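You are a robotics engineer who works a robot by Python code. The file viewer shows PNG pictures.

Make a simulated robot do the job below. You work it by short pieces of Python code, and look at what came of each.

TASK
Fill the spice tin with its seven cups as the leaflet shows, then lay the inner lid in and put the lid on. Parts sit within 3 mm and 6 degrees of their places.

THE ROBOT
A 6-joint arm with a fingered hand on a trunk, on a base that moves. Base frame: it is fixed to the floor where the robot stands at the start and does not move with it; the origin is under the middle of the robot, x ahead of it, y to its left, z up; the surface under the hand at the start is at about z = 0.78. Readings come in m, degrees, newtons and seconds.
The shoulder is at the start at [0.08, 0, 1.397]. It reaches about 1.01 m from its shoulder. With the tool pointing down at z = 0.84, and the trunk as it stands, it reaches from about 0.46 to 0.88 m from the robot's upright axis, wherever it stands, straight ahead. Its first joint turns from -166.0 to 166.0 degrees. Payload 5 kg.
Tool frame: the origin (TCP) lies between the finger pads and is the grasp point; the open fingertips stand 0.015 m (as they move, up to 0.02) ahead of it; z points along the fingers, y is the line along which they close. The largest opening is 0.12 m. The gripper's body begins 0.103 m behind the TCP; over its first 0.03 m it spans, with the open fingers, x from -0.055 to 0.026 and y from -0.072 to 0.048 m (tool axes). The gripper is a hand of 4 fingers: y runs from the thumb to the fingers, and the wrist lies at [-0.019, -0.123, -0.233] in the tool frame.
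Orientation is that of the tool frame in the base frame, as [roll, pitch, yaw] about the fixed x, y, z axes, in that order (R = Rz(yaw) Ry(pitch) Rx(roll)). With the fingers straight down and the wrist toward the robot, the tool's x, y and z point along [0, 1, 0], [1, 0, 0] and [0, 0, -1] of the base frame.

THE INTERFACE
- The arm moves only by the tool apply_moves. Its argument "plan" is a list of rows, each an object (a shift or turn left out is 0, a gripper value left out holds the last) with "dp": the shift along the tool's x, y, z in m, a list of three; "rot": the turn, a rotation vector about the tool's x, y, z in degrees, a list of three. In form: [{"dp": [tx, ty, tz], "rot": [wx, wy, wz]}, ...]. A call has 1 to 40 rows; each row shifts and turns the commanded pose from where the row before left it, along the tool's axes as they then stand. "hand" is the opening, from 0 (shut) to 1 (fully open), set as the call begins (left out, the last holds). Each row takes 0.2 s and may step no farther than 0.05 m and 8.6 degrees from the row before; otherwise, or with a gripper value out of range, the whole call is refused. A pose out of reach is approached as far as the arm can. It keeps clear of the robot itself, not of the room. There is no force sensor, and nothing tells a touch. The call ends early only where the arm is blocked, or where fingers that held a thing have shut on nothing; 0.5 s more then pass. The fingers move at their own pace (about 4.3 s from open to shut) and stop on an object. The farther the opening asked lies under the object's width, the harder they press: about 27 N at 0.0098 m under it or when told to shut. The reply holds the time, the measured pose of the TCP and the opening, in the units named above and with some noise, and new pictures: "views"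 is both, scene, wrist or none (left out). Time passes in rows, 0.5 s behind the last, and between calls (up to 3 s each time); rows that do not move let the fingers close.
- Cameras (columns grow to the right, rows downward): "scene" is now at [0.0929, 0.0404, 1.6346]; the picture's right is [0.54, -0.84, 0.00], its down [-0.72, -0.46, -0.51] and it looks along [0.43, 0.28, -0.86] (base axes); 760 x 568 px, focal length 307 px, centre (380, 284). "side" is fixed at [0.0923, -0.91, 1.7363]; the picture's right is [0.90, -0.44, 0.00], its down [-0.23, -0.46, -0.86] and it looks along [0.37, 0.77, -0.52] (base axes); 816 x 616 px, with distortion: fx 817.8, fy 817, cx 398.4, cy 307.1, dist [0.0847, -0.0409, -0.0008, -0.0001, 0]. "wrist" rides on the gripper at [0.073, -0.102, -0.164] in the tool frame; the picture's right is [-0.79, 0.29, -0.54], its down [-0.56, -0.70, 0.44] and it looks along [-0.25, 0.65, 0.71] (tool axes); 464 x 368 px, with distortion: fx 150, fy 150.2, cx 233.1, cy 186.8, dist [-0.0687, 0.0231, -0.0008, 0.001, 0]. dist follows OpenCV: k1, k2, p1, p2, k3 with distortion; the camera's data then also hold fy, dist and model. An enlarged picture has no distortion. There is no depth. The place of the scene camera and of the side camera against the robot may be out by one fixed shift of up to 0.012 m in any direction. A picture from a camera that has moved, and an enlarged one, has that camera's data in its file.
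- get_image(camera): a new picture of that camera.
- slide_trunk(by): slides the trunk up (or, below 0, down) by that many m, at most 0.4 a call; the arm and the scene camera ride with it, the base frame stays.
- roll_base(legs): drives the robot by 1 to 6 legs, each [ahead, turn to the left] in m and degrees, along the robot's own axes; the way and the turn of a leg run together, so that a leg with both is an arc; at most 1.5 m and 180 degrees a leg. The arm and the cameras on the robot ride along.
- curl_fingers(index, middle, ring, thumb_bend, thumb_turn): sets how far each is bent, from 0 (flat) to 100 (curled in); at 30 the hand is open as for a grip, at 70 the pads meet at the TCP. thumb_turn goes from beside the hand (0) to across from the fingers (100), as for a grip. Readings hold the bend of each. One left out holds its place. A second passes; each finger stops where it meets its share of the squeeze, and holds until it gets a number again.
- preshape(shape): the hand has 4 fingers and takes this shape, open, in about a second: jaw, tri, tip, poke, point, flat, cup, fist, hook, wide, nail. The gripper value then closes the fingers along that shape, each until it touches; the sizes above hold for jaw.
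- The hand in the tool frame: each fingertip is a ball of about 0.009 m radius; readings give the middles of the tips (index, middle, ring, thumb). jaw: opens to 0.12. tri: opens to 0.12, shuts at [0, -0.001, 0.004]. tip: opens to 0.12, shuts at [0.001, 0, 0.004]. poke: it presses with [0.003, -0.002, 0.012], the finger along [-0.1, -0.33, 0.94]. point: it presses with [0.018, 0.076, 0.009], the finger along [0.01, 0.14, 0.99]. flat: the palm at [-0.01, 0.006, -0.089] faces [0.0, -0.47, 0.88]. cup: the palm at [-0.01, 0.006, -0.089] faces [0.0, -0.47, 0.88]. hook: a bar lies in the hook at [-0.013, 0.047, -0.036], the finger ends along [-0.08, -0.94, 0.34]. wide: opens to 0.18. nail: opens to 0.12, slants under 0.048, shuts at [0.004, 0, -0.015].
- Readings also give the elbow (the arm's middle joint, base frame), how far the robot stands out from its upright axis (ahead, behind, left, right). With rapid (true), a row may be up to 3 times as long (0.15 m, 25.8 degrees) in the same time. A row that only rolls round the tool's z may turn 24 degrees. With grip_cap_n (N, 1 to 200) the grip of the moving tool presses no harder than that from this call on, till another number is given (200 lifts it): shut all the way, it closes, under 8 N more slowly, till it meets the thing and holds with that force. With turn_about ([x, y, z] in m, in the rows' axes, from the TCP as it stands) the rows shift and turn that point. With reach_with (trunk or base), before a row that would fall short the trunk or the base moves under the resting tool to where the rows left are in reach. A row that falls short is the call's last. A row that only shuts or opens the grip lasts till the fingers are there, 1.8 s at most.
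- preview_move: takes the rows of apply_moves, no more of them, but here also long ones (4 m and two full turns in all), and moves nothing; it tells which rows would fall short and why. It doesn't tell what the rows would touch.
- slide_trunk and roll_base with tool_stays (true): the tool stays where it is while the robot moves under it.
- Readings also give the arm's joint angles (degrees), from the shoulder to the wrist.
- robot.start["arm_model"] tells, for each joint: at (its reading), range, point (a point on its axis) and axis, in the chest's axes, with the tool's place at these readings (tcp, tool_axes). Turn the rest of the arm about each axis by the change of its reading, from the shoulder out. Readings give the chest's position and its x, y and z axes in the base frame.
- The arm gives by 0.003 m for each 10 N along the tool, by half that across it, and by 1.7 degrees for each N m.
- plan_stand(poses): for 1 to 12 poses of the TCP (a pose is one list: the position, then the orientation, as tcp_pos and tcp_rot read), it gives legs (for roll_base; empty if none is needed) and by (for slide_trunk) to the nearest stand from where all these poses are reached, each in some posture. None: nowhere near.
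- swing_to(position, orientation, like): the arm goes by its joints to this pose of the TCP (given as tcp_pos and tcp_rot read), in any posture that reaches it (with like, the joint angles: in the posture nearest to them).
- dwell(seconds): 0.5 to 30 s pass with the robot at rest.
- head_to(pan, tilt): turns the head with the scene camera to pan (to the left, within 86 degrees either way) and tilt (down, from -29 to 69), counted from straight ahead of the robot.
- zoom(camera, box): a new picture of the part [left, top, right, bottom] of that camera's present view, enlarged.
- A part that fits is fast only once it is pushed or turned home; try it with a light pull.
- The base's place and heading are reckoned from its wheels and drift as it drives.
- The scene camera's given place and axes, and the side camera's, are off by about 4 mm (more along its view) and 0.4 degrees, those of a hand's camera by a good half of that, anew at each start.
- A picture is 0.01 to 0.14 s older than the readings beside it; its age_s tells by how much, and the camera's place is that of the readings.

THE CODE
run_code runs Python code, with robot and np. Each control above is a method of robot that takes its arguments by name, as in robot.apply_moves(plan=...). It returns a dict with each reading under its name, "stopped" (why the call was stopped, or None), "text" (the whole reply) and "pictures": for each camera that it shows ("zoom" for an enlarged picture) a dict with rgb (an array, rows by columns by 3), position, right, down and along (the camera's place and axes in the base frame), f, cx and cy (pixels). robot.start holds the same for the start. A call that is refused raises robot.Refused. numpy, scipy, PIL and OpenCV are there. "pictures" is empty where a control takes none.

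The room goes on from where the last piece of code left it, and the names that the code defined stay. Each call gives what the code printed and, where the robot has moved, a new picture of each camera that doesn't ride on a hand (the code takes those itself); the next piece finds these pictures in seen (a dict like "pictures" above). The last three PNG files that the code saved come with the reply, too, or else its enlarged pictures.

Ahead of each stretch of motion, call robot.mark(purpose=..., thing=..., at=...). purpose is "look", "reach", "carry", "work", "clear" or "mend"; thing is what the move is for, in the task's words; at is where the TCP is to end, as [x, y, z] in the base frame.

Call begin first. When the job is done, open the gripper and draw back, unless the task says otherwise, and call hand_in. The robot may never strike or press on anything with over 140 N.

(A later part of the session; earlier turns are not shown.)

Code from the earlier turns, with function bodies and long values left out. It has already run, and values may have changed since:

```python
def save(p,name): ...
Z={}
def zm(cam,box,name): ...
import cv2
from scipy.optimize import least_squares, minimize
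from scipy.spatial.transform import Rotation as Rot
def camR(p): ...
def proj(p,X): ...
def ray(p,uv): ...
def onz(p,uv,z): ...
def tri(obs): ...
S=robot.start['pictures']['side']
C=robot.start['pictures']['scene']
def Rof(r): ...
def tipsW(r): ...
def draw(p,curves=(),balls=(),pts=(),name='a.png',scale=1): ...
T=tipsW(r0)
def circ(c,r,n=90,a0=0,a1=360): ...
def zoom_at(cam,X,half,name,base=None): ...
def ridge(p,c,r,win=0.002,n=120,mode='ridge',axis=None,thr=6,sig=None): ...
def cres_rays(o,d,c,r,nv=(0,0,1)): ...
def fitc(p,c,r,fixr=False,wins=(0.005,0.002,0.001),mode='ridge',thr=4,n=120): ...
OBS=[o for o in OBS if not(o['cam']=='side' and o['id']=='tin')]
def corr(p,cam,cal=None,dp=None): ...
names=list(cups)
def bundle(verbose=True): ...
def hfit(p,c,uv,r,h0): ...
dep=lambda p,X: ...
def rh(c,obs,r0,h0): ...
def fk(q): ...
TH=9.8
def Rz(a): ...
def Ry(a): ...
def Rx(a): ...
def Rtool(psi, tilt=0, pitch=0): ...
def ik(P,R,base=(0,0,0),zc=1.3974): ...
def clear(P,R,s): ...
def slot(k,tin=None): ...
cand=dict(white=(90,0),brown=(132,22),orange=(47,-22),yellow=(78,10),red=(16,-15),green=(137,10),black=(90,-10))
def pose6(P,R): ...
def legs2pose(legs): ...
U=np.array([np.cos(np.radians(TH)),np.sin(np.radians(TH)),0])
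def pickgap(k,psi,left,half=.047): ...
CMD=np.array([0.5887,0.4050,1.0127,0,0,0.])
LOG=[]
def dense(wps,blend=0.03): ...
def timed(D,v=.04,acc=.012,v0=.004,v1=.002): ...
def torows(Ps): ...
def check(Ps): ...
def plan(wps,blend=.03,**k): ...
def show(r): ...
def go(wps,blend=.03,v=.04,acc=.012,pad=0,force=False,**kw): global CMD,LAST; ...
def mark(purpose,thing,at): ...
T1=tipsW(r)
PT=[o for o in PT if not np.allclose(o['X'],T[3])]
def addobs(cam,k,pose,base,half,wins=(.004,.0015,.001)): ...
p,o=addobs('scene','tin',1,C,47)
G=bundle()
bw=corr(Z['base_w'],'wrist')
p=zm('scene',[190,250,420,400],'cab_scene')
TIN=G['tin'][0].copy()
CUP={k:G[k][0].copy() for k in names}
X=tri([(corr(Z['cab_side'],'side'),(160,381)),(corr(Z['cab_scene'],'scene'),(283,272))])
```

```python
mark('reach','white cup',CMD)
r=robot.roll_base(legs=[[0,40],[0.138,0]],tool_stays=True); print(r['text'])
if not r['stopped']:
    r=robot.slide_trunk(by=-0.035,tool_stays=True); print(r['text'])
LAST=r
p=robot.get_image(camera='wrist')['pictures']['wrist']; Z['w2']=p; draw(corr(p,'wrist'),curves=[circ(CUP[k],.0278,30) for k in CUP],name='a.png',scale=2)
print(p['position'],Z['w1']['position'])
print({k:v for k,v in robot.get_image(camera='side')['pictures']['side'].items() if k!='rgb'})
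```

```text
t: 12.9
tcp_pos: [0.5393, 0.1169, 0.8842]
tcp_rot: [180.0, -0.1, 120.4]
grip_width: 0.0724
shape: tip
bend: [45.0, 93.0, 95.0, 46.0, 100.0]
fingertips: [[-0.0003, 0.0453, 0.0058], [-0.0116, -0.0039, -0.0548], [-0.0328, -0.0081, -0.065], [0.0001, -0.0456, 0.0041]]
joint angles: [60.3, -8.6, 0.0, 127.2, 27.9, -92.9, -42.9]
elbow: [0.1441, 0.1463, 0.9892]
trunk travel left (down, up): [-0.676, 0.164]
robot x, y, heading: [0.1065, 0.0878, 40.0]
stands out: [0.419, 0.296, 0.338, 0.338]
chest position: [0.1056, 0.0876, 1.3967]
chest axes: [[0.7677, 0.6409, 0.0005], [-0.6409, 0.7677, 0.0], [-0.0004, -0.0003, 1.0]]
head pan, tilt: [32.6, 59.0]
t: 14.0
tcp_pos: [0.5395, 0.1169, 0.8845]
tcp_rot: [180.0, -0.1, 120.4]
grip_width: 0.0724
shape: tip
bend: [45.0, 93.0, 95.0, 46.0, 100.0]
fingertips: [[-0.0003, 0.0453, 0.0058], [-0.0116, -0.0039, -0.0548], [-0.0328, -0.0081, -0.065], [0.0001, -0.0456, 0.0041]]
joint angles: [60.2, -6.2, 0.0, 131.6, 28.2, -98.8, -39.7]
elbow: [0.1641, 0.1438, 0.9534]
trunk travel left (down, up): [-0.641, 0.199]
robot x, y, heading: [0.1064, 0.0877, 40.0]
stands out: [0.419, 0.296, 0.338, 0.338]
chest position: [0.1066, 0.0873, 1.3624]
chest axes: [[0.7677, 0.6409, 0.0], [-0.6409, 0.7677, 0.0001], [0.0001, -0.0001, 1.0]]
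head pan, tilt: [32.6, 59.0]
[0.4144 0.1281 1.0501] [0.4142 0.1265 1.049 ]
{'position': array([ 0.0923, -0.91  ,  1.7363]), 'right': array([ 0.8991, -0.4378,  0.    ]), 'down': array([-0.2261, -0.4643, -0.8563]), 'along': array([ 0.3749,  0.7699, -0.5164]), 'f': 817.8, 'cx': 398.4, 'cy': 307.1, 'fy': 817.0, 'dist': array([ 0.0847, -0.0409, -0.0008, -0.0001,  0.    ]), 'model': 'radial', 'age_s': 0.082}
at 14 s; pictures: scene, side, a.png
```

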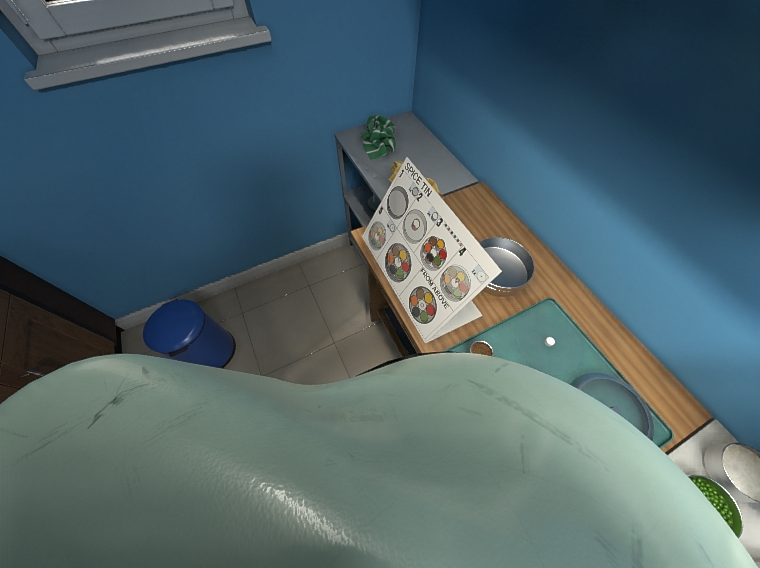

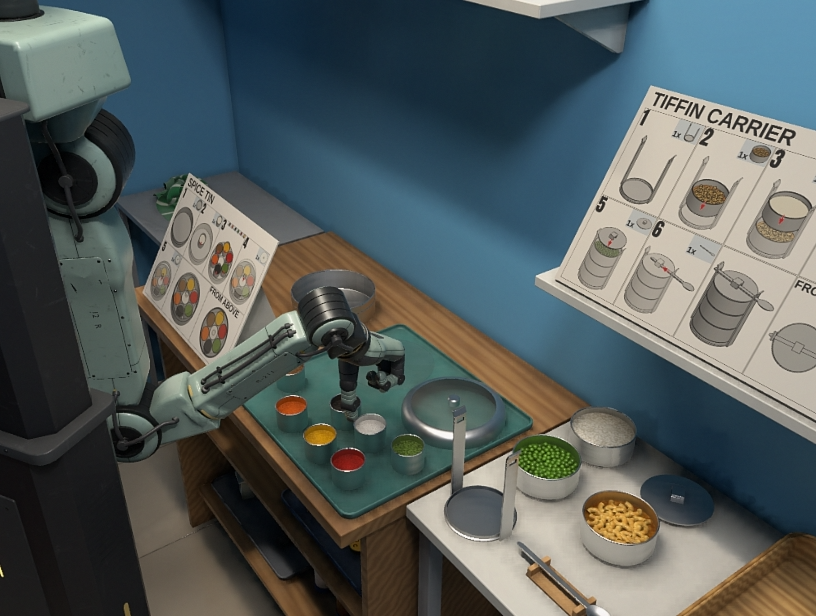

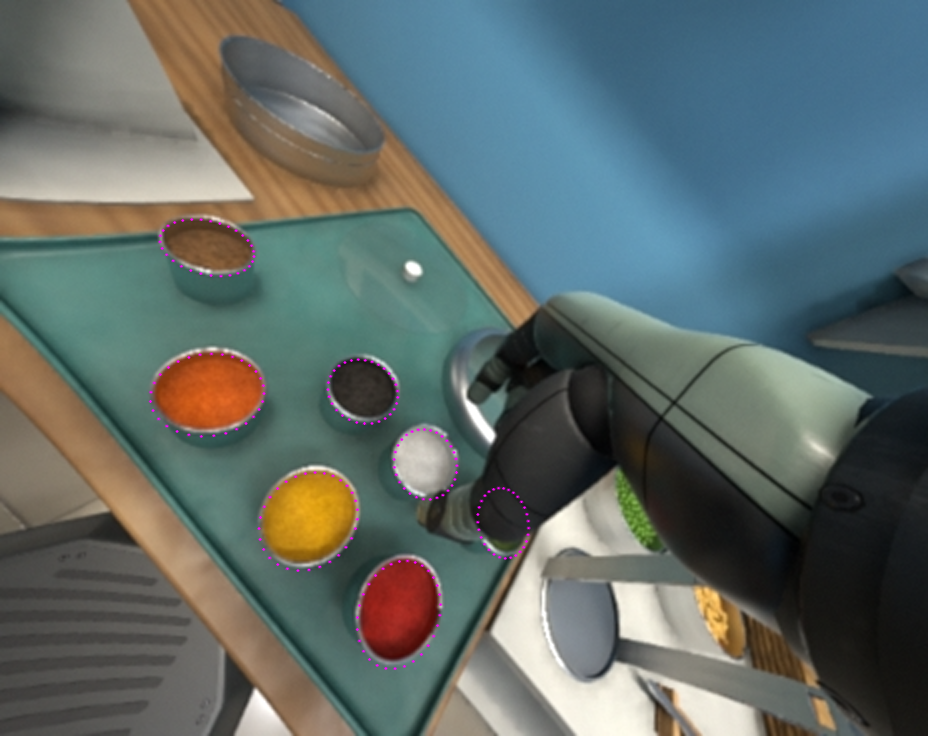

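```python
BASE=(.1066,.0873,39.86); ZC=1.3624
HE=[(robot.start,Z['w0']),(LOG[0][1],Z['w1']),(LAST,Z['w2'])]
for r,p in HE: print(Rof(r).T@(p['position']-r['tcp_pos']),Rot.from_matrix(camR(p)@Rof(r)).as_rotvec(degrees=True))
def handeye():
    ts=[];Rs=[]
    for r,p in HE:
        q=corr(p,'wrist'); ts.append(Rof(r).T@(q['position']-r['tcp_pos'])); Rs.append(camR(q)@Rof(r))
    return np.mean(ts,0),Rot.from_matrix(Rs).mean().as_matrix()
HT,HR=handeye()
def toolpose(q):
    R=camR(q).T@HR; return q['position']-R@HT,R
def locate(keys,pose=None,halfs=None):
    base=robot.get_image(camera='wrist')['pictures']['wrist']; ob=[]
    for k in keys:
        c0,r0=G[k]; uvb=proj(corr(base,'wrist'),circ(c0,r0)); cc=proj(base,c0)[0]
        if not(0<cc[0]<464 and 0<cc[1]<368): continue
        half=max(31,np.ptp(uvb[:,1])/2+5,(np.ptp(uvb[:,0])/2+5)*368/464)
        p=zoom_at('wrist',c0,half,'tmp',base); o=fitc(corr(p,'wrist'),c0,r0,fixr=True,wins=(.005,.002,.001))
        if o is None or len(o[2])<40: continue
        print('  ',k,np.round((o[0]-c0)*1000,1),len(o[2]),round(o[3],5)); ob.append(dict(cam='wrist',p=p,id=k,uv=o[2],pose=pose))
    def f(x):
        res=[x/np.r_[[.003]*3,[.005]*3]]
        for o in ob:
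            q=corr(o['p'],'wrist',dp=x); res.append(cres_rays(q['position'],ray(q,o['uv'][::3]),*G[o['id']])/.0005)
        return np.concatenate(res)
    x=least_squares(f,np.zeros(6),x_scale=.001,loss='soft_l1').x
    P,R=toolpose(corr(base,'wrist',dp=x))
    print('cam corr',x[:3]*1000,np.degrees(x[3:]),'\ntrue tcp',P,'minus CMD',(P-CMD[:3])*1000,'rot',Rot.from_matrix(R@Rtool(*CMD[3:]).T).as_rotvec(degrees=True))
    return P,R,x,ob
P,R,x,ob2=locate(['white','black','yellow','red','orange','brown','tin'],2)
print(robot.preview_move(plan=[dict(dp=[0,0,0.0])])['text']); print(tipsW(LAST))
```

```text
[ 0.0742 -0.1023 -0.1629] [  34.8384  -48.0378 -140.5644]
[ 0.0725 -0.1024 -0.1648] [  34.8706  -48.0751 -140.7465]
[ 0.0733 -0.1022 -0.1655] [  34.9639  -48.0691 -140.6465]
   white [2.1 2.  0. ] 101 0.00028
   black [1.9 2.1 0. ] 119 0.00016
   yellow [1.6 1.8 0. ] 120 0.00018
   red [1.7 1.6 0. ] 114 0.00018
   orange [1.5 2.3 0. ] 112 0.00018
   brown [1.6 2.6 0. ] 119 0.00015
   tin [1.7 0.2 0. ] 57 0.00028
cam corr [-1.7915 -2.629  -1.2234] [ 0.1611 -0.0952  0.0725] 
true tcp [0.5382 0.1147 0.8846] minus CMD [-0.7091 -0.4233 -0.3926] rot [ 0.2207 -0.0863  0.4481]
every row is in reach
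fingertips at the last pose, as now bent (base frame): [[0.578, 0.14, 0.88], [0.542, 0.104, 0.94], [0.549, 0.084, 0.95], [0.499, 0.093, 0.881]]
[[0.5787 0.1396 0.8787]
 [0.5421 0.1048 0.9393]
 [0.5492 0.0844 0.9494]
 [0.5001 0.0939 0.8804]]
at 14 s; pictures: scene, side, tmp.png
```

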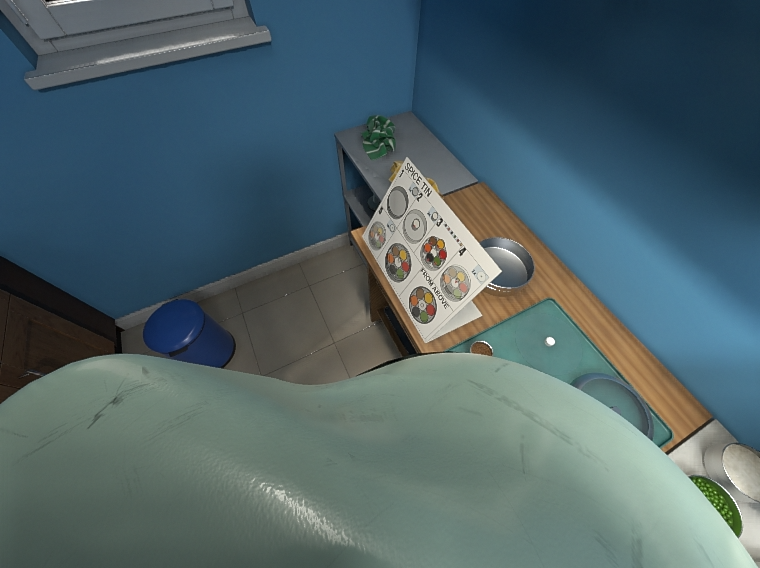

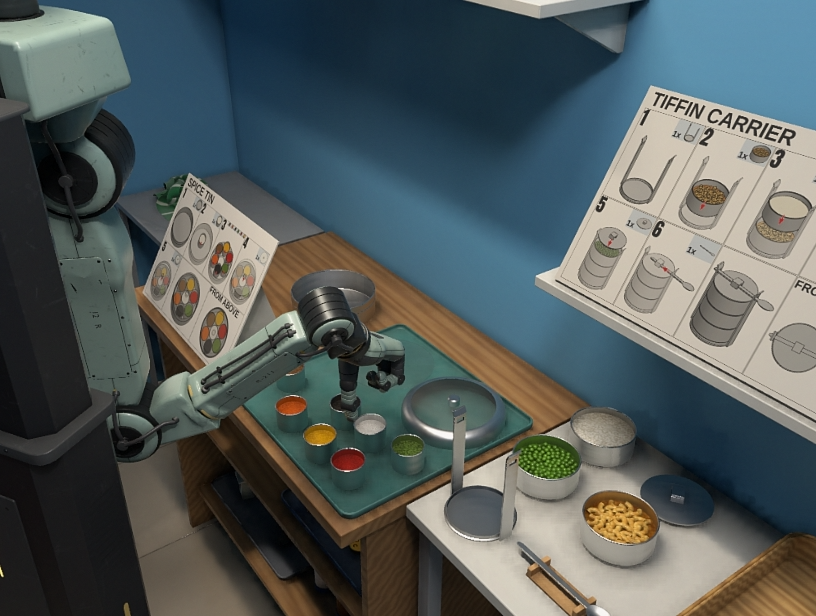

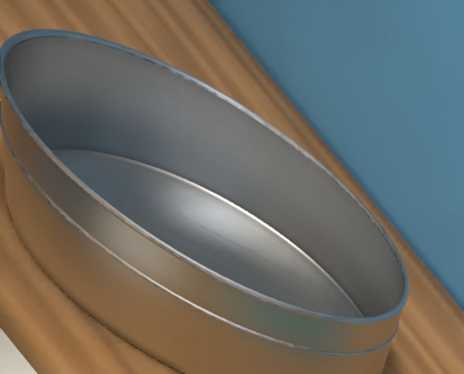

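```python
CMD=np.array([0.5382,0.1147,0.8848,30.4,0,0])
def grip(h,n=1,**kw):
    global LAST
    r=robot.apply_moves(plan=[dict(dp=[0,0,0])]*n,hand=h,views='wrist',**kw); LAST=r; show(r); print('   bend',r['bend']); HE.append((r,r['pictures']['wrist'])); return r
tgt=np.r_[CUP['white'][:2],0.8293-.007+.005,30.4,0,0]
mark('reach','white cup',tgt)
r=go([tgt],v=.02); HE.append((r,r['pictures']['wrist']))
P,R,x,ob3=locate(['white','black','yellow','red','orange','brown'],3)
print('cup in tool',R.T@(CUP['white']-P))
assert np.abs((R.T@(CUP['white']-P))[:2]).max()<.002
r=grip(0,grip_cap_n=10)
T1=tipsW(r)
p=zoom_at('side',tgt[:3]+[0,0,.01],51,'g_side',S)
p=zoom_at('wrist',tgt[:3],45,'g_w'); draw(p,name='g_w.png',scale=2)
```

```text
rows 5 q4max 132 q6min -99 Dmax 0.422 leaflet clearance forearm,cam,hand [0.3578 0.3106 0.3098]
t 15.2 stopped None tcp [0.54, 0.1182, 0.8265] err mm [-0.4  2.7 -0.8] rot err [0.12 0.19 0.  ] w 0.0724
   tips [[-0.0003, 0.0453, 0.0058], [-0.0116, -0.0039, -0.0548], [-0.0328, -0.0081, -0.065], [0.0001, -0.0456, 0.0041]] q [59.9, -9.7, 0.0, 124.1, 27.7, -89.2, -44.5] chest [0.1064, 0.0873, 1.3629]
   white [2.3 1.1 0. ] 70 0.00028
   black [2.4 2.2 0. ] 120 0.00017
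   yellow [2.1 1.9 0. ] 120 0.00015
   red [2.4 1.8 0. ] 107 0.00016
   orange [2.  2.1 0. ] 105 0.00015
   brown [1.7 2.7 0. ] 117 0.00012
cam corr [-2.2398 -1.6107 -0.4911] [-0.0565 -0.0587 -0.1085] 
true tcp [0.5393 0.1164 0.8271] minus CMD [-1.1952  0.8243 -0.2163] rot [ 0.1538  0.088  -0.0044]
cup in tool [-0.0013  0.0006 -0.0022]
t 16.9 stopped None tcp [0.5402, 0.1181, 0.8267] err mm [-0.2  2.6 -0.6] rot err [0.09 0.05 0.  ] w 0.0485
   tips [[0.0007, 0.0332, 0.0057], [-0.011, -0.0051, -0.0616], [-0.0329, -0.0082, -0.0711], [-0.0005, -0.0353, 0.0037]] q [59.9, -9.7, 0.0, 124.2, 27.7, -89.1, -44.5] chest [0.1066, 0.0873, 1.3629]
   bend [53.0, 96.0, 98.0, 53.0, 100.0]
at 17 s; pictures: scene, side, tmp.png, g_side.png, g_w.png
```

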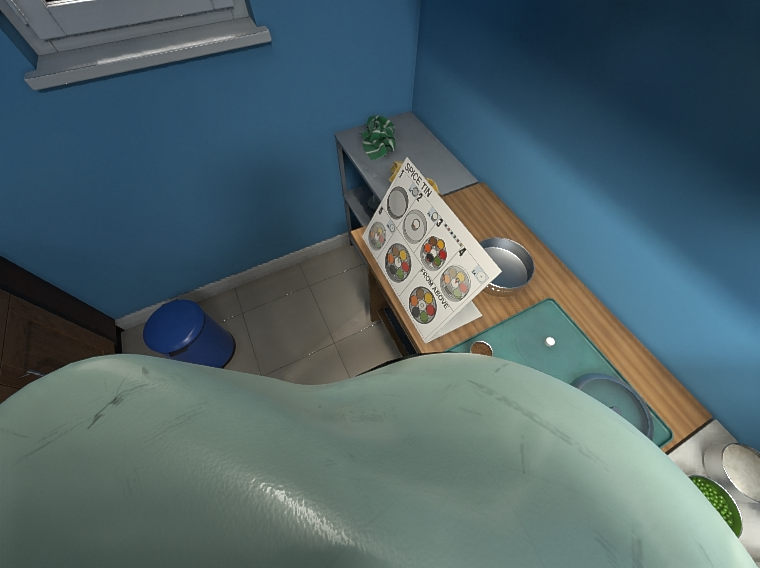

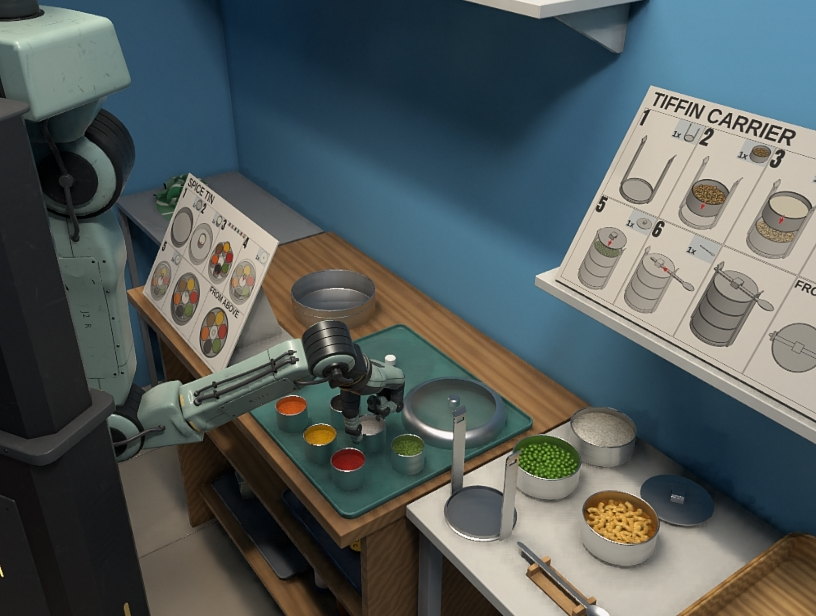

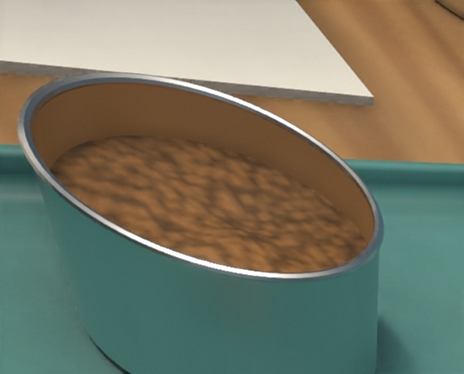

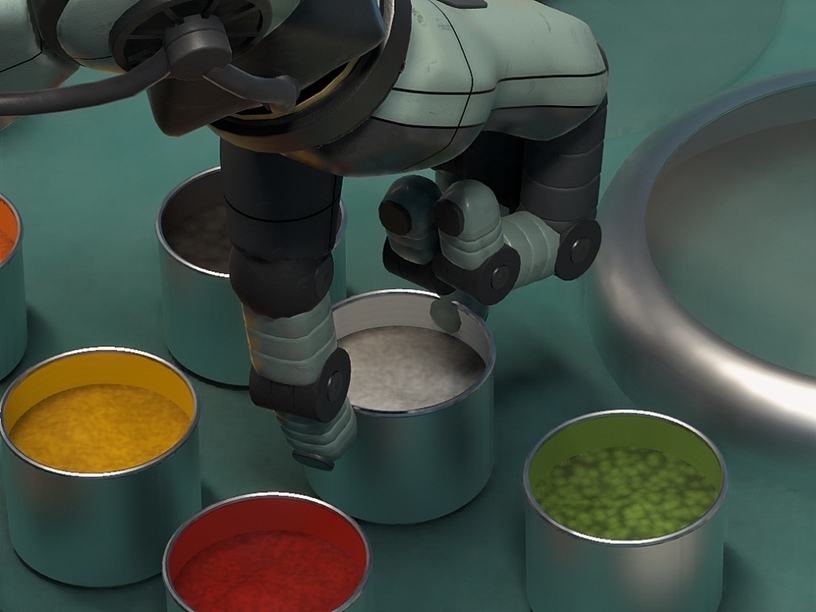

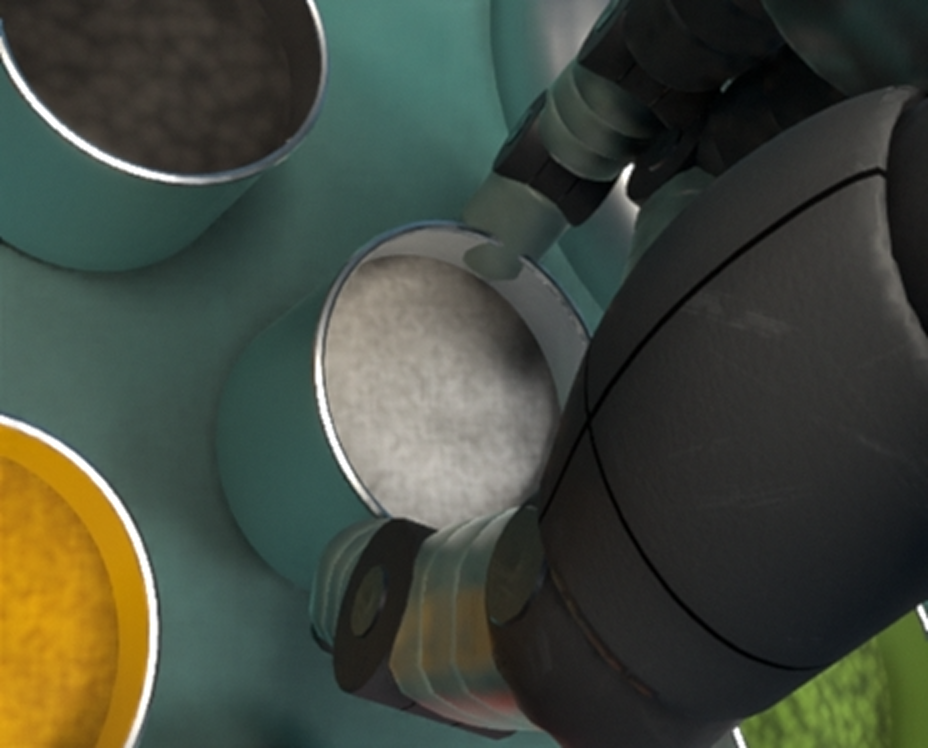

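```python
HT,HR=handeye()
def toolcam(p):
    q=dict(p); q['position']=HT.copy(); q['right'],q['down'],q['along']=HR; return q
HBOX=[160,170,270,262]
def levelcam(p,tilt=None,pitch=None):
    # wrist picture in a level frame with origin at the TCP and x along tool y
    R=Rtool(0,CMD[4] if tilt is None else tilt,CMD[5] if pitch is None else pitch); q=dict(p); q['position']=R@HT; q['right'],q['down'],q['along']=HR@R.T; return q
def inhand(c0,name='held'):
    p=zm('wrist',HBOX,name); q=levelcam(p)
    c,r,uv,e=fitc(q,c0,.0278,fixr=True,wins=(.004,.0015,.001),thr=2.5,n=180); d=ray(q,uv)
    f=lambda x:np.r_[cres_rays(q['position'],d,x[:3],.0278,Rot.from_rotvec([x[3],x[4],0]).apply([0,0,1]))/.0004,(x[2]-c0[2])/.0005]
    s=least_squares(f,np.r_[c,0,0],x_scale=[.001]*3+[.01]*2,loss='soft_l1')
    print('in hand (level) mm',c*1000,len(uv),round(e*1000,2),'| free',s.x[:3]*1000,'tilt',np.degrees(s.x[3:]))
    draw(q,curves=[circ(c-[0,0,.0408],.028),circ(c-[0,0,.0127],.027,45)],pts=uv,name=name+'.png',scale=2); return c
P,R,x,_=locate(['black','yellow','red','orange','brown'])
cin=inhand(np.array([0,0,CUP['white'][2]-P[2]]),'held0')
tgt=np.r_[slot('white')-(Rz(92)@cin)[:2],0.885,92,0,0]
mark('carry','white cup',np.r_[tgt[:2],.825])
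r=go([np.r_[CMD[:2],.893,30.4],[.66,.37,.895,68],tgt],blend=[.022,.1],v=.035,acc=.009); HE.append((r,r['pictures']['wrist']))
P,R,x,ob4=locate(['tin'],4)
c1=inhand(cin,'held1')
p=zoom_at('wrist',TIN,75,'over'); draw(corr(p,'wrist',dp=x),curves=[circ(*G['tin'])],name='over.png',scale=2)
```

```text
black [2.3 2.2 0. ] 120 0.00018
   yellow [2.  1.9 0. ] 120 0.00015
   red [2.3 1.8 0. ] 106 0.00016
   orange [1.9 2.2 0. ] 105 0.00015
   brown [1.7 2.8 0. ] 120 0.00012
cam corr [-1.7811 -1.6905 -0.469 ] [-0.0417  0.0741 -0.1234] 
true tcp [0.539  0.1161 0.8267] minus CMD [-1.4717  0.5763 -0.6123] rot [ 0.0861  0.1588 -0.0511]
in hand (level) mm [-1.3313 -1.7695  2.6228] 96 0.31 | free [-0.8853 -1.7927  2.2893] tilt [-0.3936  1.3253]
  rows 20 q4max 131 q6min -100 Dmax 0.650 leaflet clearance forearm,cam,hand [0.0862 0.0755 0.1613]
t 21.1 stopped stopped in row 19: the held thing left the tool; the commanded pose is now the measured one tcp [0.6574, 0.5667, 0.8873] err mm [-0.  -8.3  2.3] rot err [-0.21  0.3  -1.2 ] w 0.0266
   tips [[0.0004, 0.0208, 0.0039], [-0.0112, -0.0045, -0.0568], [-0.0333, -0.0077, -0.0657], [0.0008, -0.0235, 0.0024]] q [9.1, 34.3, 0.0, 74.3, 31.5, -88.6, -55.1] chest [0.1066, 0.0875, 1.3629]
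t: 21.1
tcp_pos: [0.6574, 0.5667, 0.8873]
tcp_rot: [-179.8, -0.3, -179.2]
grip_width: 0.0266
shape: tip
bend: [61.0, 94.0, 95.0, 61.0, 100.0]
fingertips: [[0.0004, 0.0208, 0.0039], [-0.0112, -0.0045, -0.0568], [-0.0333, -0.0077, -0.0657], [0.0008, -0.0235, 0.0024]]
joint angles: [9.1, 34.3, 0.0, 74.3, 31.5, -88.6, -55.1]
elbow: [0.3912, 0.2723, 1.0442]
joints allow a turn about the tool's z of: [170.0, -50.0]
trunk travel left (down, up): [-0.642, 0.198]
robot x, y, heading: [0.1064, 0.0877, 40.0]
stands out: [0.799, 0.296, 0.338, 0.338]
chest position: [0.1066, 0.0875, 1.3629]
chest axes: [[0.7677, 0.6409, -0.0001], [-0.6409, 0.7677, -0.0001], [0.0001, 0.0002, 1.0]]
head pan, tilt: [32.6, 59.0]
stopped in row 19: the held thing left the tool; the commanded pose is now the measured one
Traceback (most recent call last):
  File "code25", line 20, in <module>
    r=go([np.r_[CMD[:2],.893,30.4],[.66,.37,.895,68],tgt],blend=[.022,.1],v=.035,acc=.009); HE.append((r,r['pictures']['wrist']))
  File "code17", line 48, in go
    if r['stopped']: print(r['text']); raise RuntimeError('stopped')
                                       ^^^^^^^^^^^^^^^^^^^^^^^^^^^^^
RuntimeError: stopped
at 22 s; pictures: scene, side, tmp.png, held0.png
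```

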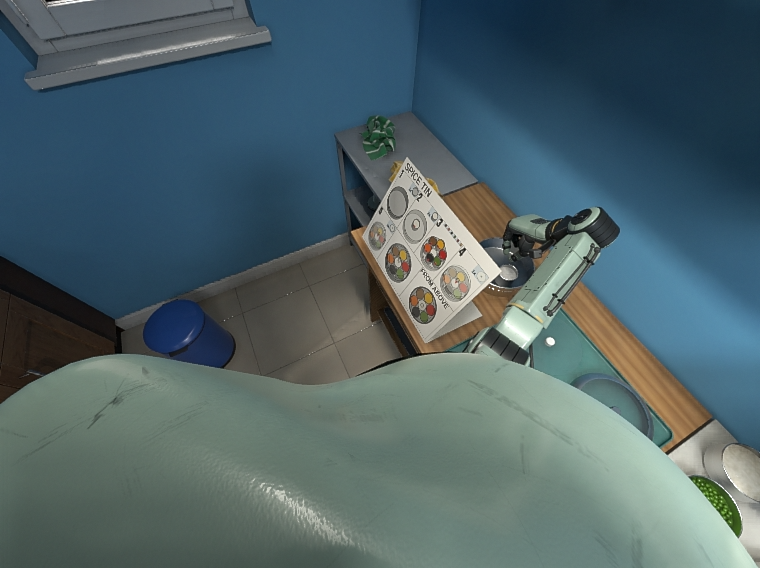

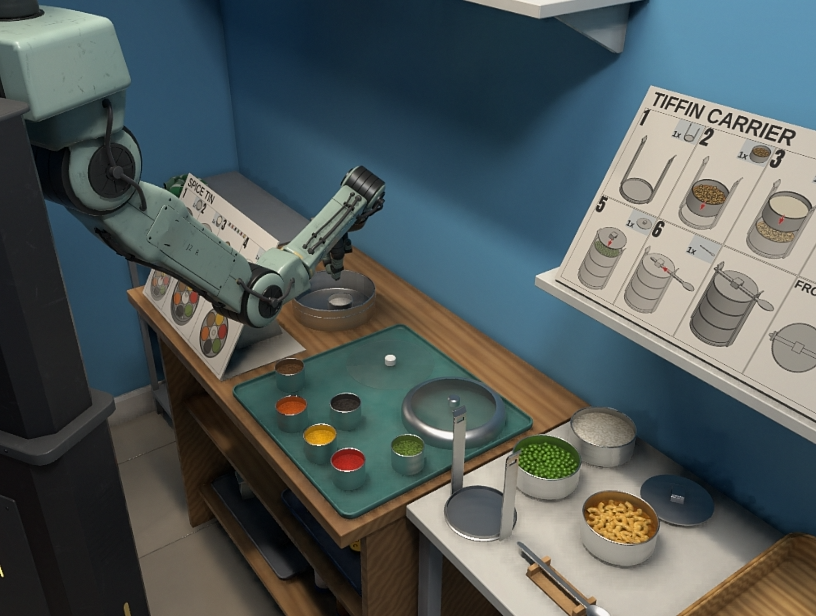

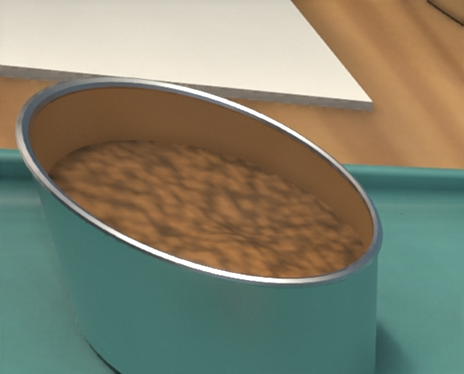

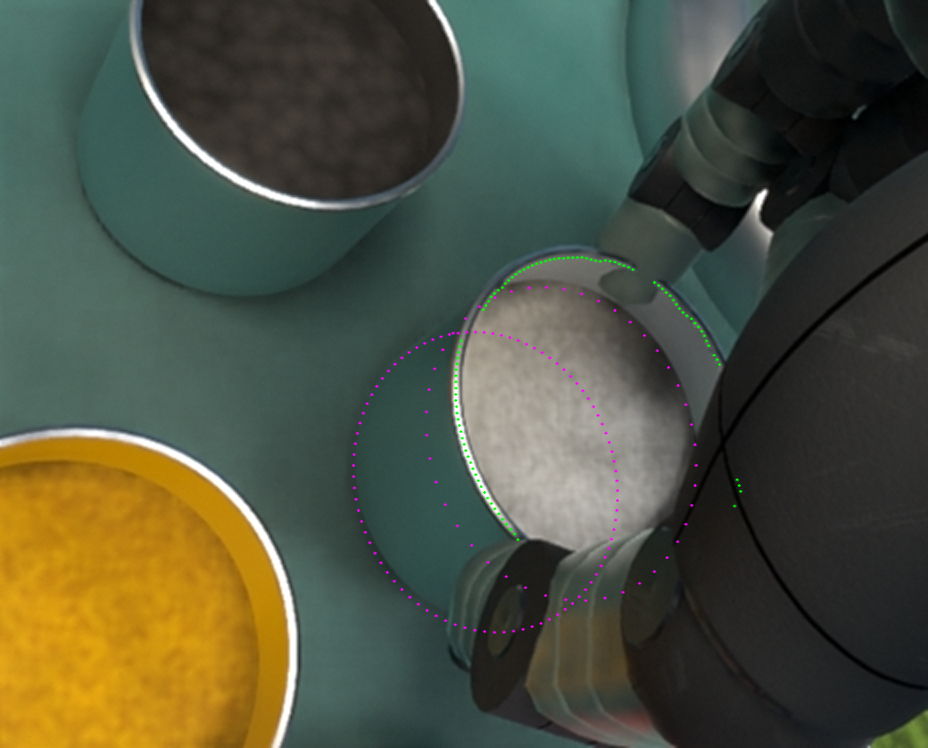

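```python
r=LAST; HE.append((r,r['pictures']['wrist']))
p=zoom_at('side',TIN,51,'a',S)
p=zoom_at('scene',TIN,47,'b')
p=zoom_at('wrist',TIN,75,'over'); draw(corr(p,'wrist'),curves=[circ(*G['tin'])],name='over.png',scale=2)
```

```text
at 22 s; pictures: a.png, b.png, over.png
```

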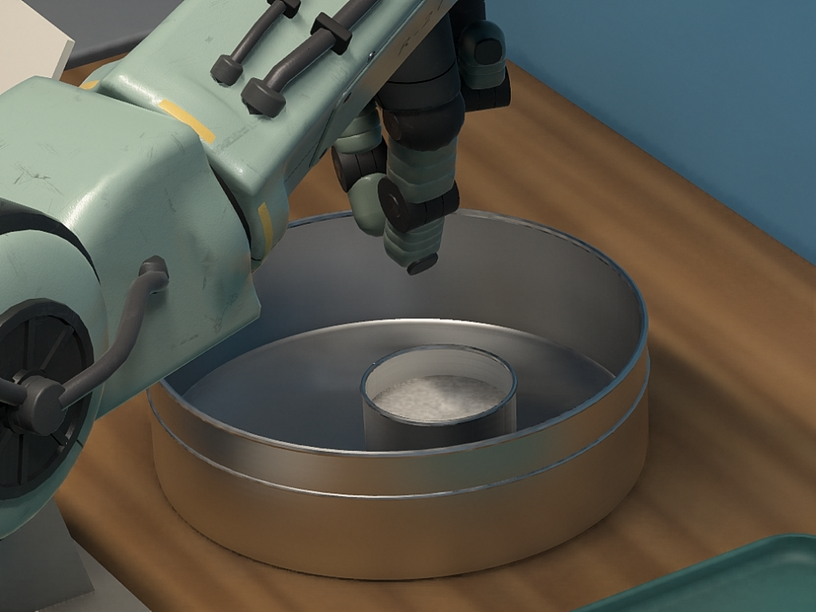

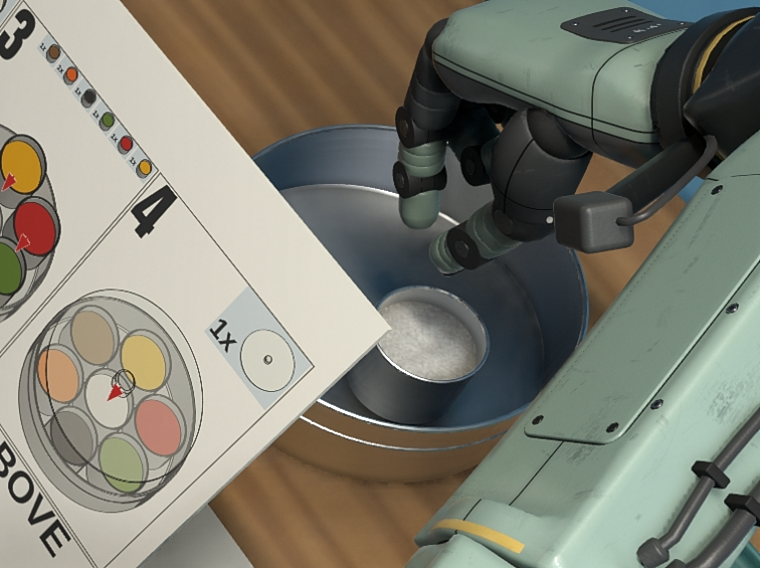

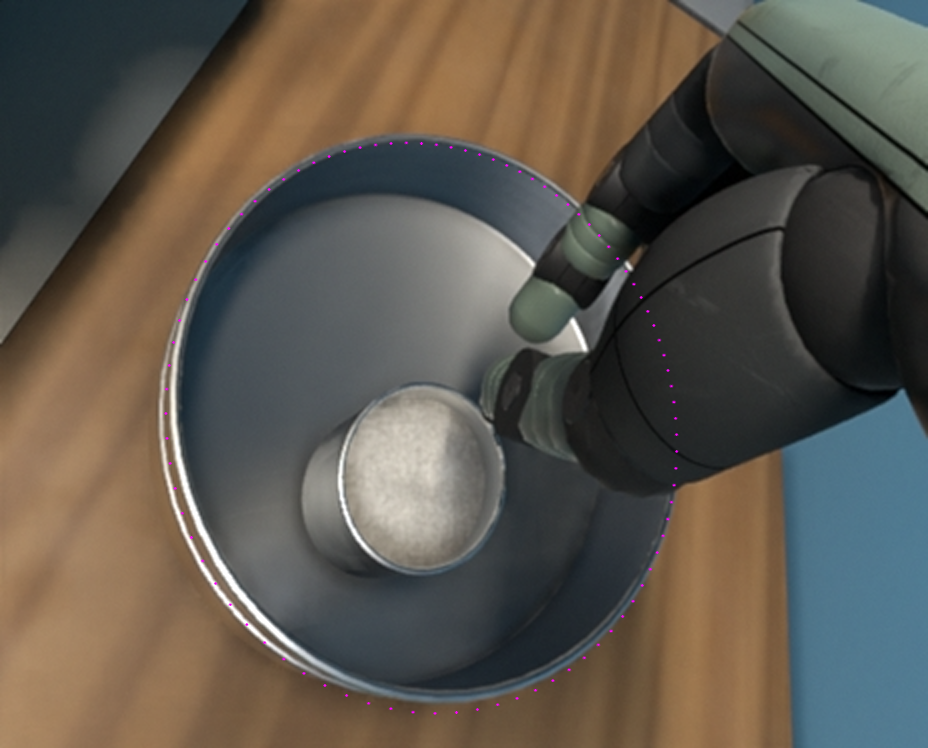

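```python
CMD=np.array([0.6574,0.5667,0.8873,90.8,0,0]); HT,HR=handeye()
P,R,x,ob4=locate(['tin'],4)
ps_=corr(Z['a'],'side'); pw=corr(Z['over'],'wrist',dp=x)
o=fitc(ps_,TIN,G['tin'][1],fixr=True,wins=(.0015,.001)); print('tin side',o[0]-TIN,len(o[2]))
X,e=tri([(ps_,(439,384)),(pw,(np.array((423,479))/2-.25))]); print(X,e)
p=zoom_at('wrist',X,31,'tmp'); pw=corr(p,'wrist',dp=x)
for z in (.8265,.828):
  for q,uv in ((ps_,(439,384)),(pw,proj(pw,X)[0])):
    o=fitc(q,onz(q,uv,z)[0],.0278,fixr=True,wins=(.0012,.0007)); print(o[0],len(o[2]),o[3])
draw(pw,pts=o[2],name='c.png',scale=2)
bs=robot.get_image(camera='scene')['pictures']['scene']
for k in ('tin','brown'):
    p=zoom_at('scene',G[k][0],47,'tmp',bs); o=fitc(corr(p,'scene'),*G[k],fixr=True,wins=(.008,.003,.001)); print('scene',k,(o[0]-G[k][0])*1000,len(o[2]),o[3]); draw(p,pts=o[2],name=k+'.png')
draw(pw,curves=[circ(X,.0278)],name='c.png',scale=2)
```

```text
tin [-0.5  3.6  0. ] 60 0.00022
cam corr [ 0.4932 -3.7667 -0.0319] [ 0.0367  0.0106 -0.0355] 
true tcp [0.6578 0.563  0.8858] minus CMD [ 0.4118 -3.6963 -1.5328] rot [ 0.1058  0.2568 -0.1032]
tin side [0.0013 0.0001 0.    ] 69
[0.6603 0.5352 0.8299] [np.float64(0.0002121643575651663), np.float64(0.00021216435756526967)]
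[0.6627 0.5392 0.8265] 67 0.0002589684992847439
[0.6617 0.5375 0.8265] 65 0.0002652031141501358
[0.6617 0.5368 0.828 ] 67 0.0002609751806369785
[0.661  0.5367 0.828 ] 50 0.0002752893860150242
scene tin [2.6686 2.3198 0.    ] 49 0.0001750593123576794
scene brown [ 2.1986 -5.5035  0.    ] 21 0.00032655657545997566
at 22 s; pictures: tmp.png, brown.png, c.png
```

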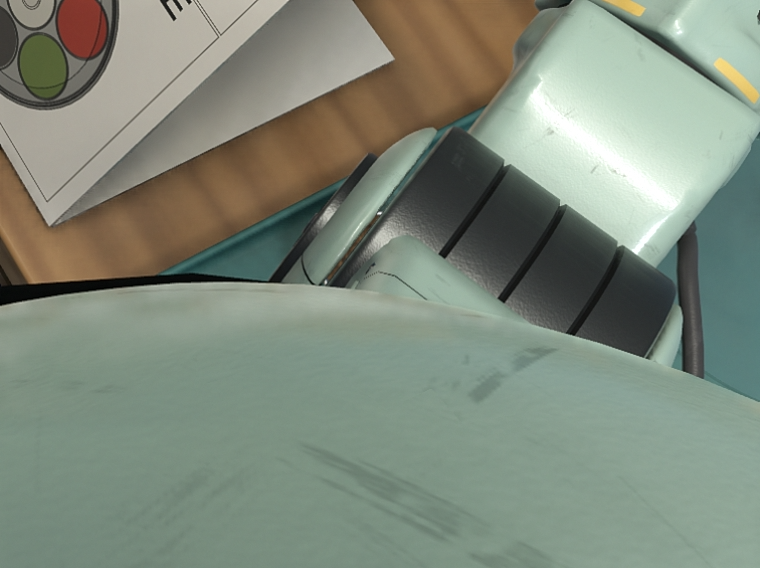

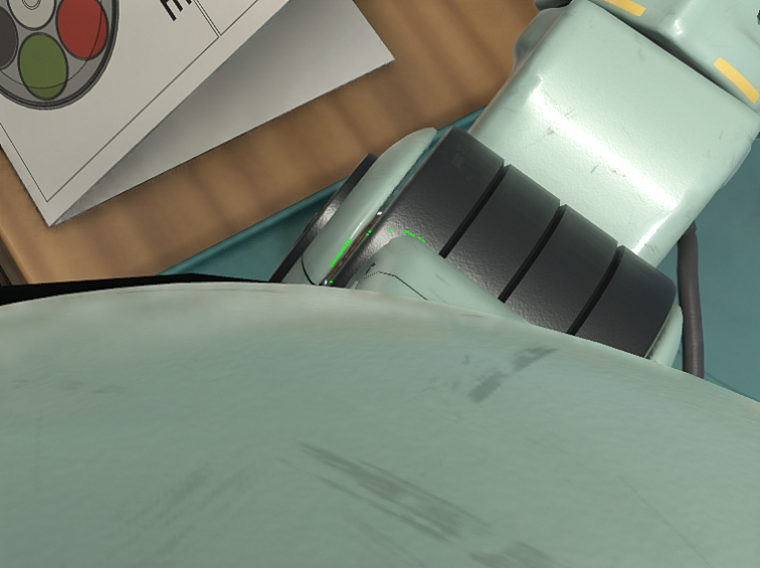

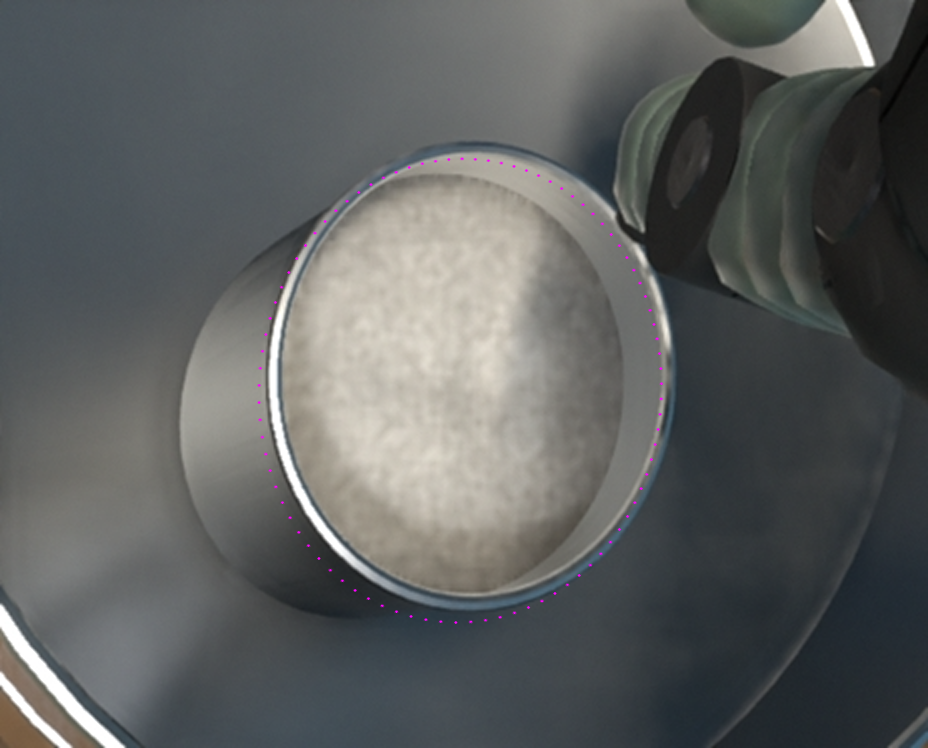

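```python
def tinshift():
    p=zm('side',[275,250,395,340],'tmp'); a=Z['tin_side']['rgb'].astype(np.float32).mean(2); b=p['rgb'].astype(np.float32).mean(2); out=[]
    for (x0,y0,x1,y1) in [(560,330,700,540),(100,330,260,540),(280,440,500,570)]:
        m=cv2.matchTemplate(b[y0-14:y1+14,x0-14:x1+14],a[y0:y1,x0:x1],cv2.TM_CCOEFF_NORMED); j=np.unravel_index(m.argmax(),m.shape); out.append((int(j[1]-14),int(j[0]-14),round(float(m.max()),2)))
    print('tin shift px (0.32 mm each)',out)
tinshift()
CMD=np.array([0.6578,0.5630,0.8863,90.8,0,0])
G['white']=(np.array([.6615,.5374,.827]),.0278)
tgt=np.r_[.6615,.5374+.001,.827-.016+.005,90.8,0,0]
mark('mend','white cup',tgt)
def go2(Ps,**kw):
    global CMD,LAST
    if not check(Ps): raise RuntimeError('check failed')
    r=robot.apply_moves(plan=torows(Ps),views='wrist',**kw); CMD=Ps[-1].copy(); LAST=r; LOG.append((CMD.copy(),r)); show(r); HE.append((r,r['pictures']['wrist']))
    if r['stopped']: print(r['text']); raise RuntimeError('stopped')
    return r
mid=np.r_[tgt[:2],.855,90.8,0,0]
Ps=np.r_[np.linspace(CMD,mid,10),timed(dense([mid,tgt]),v=.012)[1:]]
r=go2(Ps,hand=0.6)
P,R,x,ob5=locate(['tin'],5)
cin=inhand(np.array([0,0,.827-P[2]]),'held0')
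```

```text
tin shift px (0.32 mm each) [(0, 0, 0.73), (0, 0, 0.88), (0, 0, 0.98)]
  rows 13 q4max 75 q6min -89 Dmax 0.663 leaflet clearance forearm,cam,hand [0.0932 0.0835 0.177 ]
t 24.9 stopped None tcp [0.6596, 0.5432, 0.8163] err mm [-1.9  4.8  0.3] rot err [-0.4   0.19  0.1 ] w 0.0712
   tips [[-0.0001, 0.0456, 0.0051], [-0.0103, -0.0037, -0.0555], [-0.033, -0.0077, -0.0648], [-0.0005, -0.0448, 0.0036]] q [11.2, 31.5, 0.0, 67.4, 32.3, -81.5, -61.9] chest [0.1066, 0.0878, 1.3629]
   tin [-0.9 -2.8  0. ] 53 0.00024
cam corr [ 0.5443  2.5806 -0.5217] [ 0.1178 -0.1698  0.0107] 
true tcp [0.6611 0.5458 0.815 ] minus CMD [-0.3627  7.423  -0.9519] rot [-0.2303  0.1098  0.0908]
in hand (level) mm [-5.5197  0.0059 11.9519] 97 0.27 | free [-5.7217  0.1637 11.9632] tilt [ 1.5043 -0.5876]
at 25 s; pictures: scene, side, tmp.png, held0.png
```

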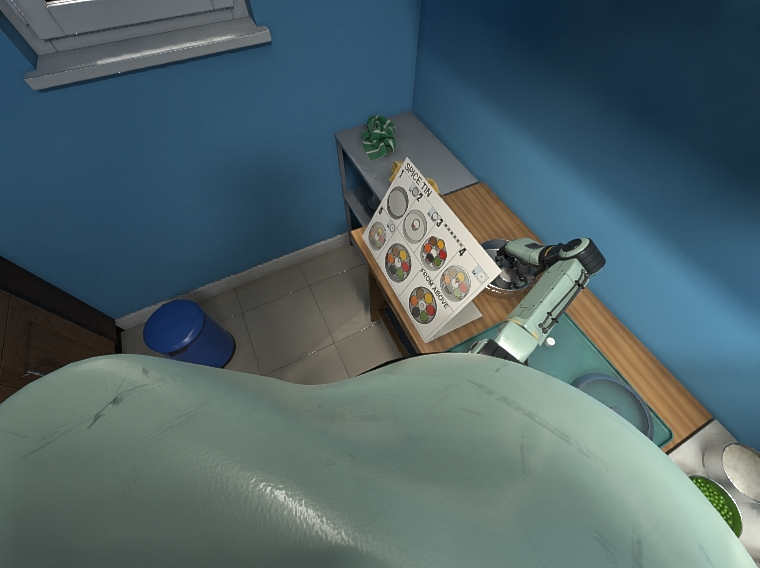

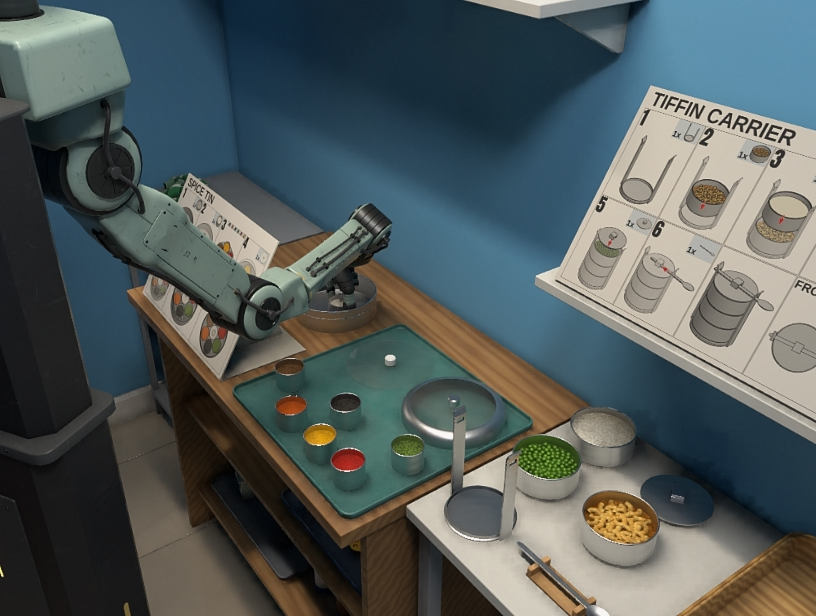

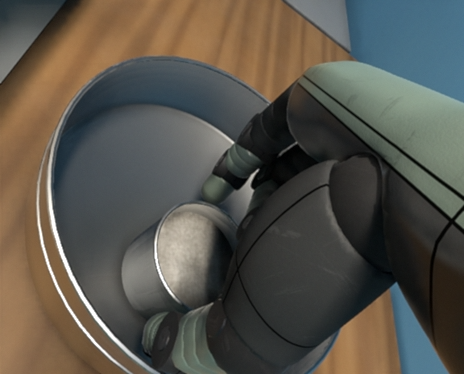

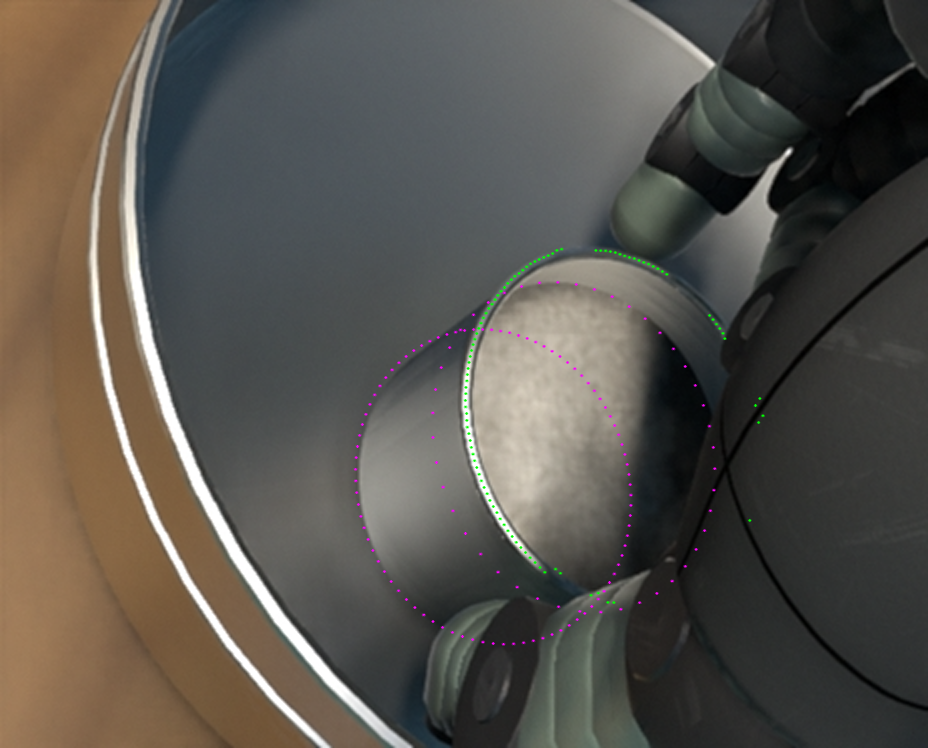

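```python
tinshift()
p=zoom_at('side',TIN,51,'a',S); ps_=corr(p,'side')
o=fitc(ps_,TIN-[0,.006,0],G['tin'][1],fixr=True,wins=(.0015,.001)); print('tin side',o[0]-TIN,len(o[2]))
draw(ps_,curves=[circ(*G['tin'])],pts=o[2],name='a.png')
p=zoom_at('scene',TIN,47,'b'); o=fitc(corr(p,'scene'),*G['tin'],fixr=True,wins=(.008,.003,.001)); print('scene',(o[0]-TIN)*1000,len(o[2]))
p=LAST['pictures']['wrist']; draw(p,name='c.png',scale=2)
```

```text
tin shift px (0.32 mm each) [(9, 9, 0.78), (12, 11, 0.46), (10, 10, 0.91)]
tin side [ 0.0013 -0.0066  0.    ] 58
scene [ 2.5844 -4.2861  0.    ] 46
at 25 s; pictures: a.png, b.png, c.png
```

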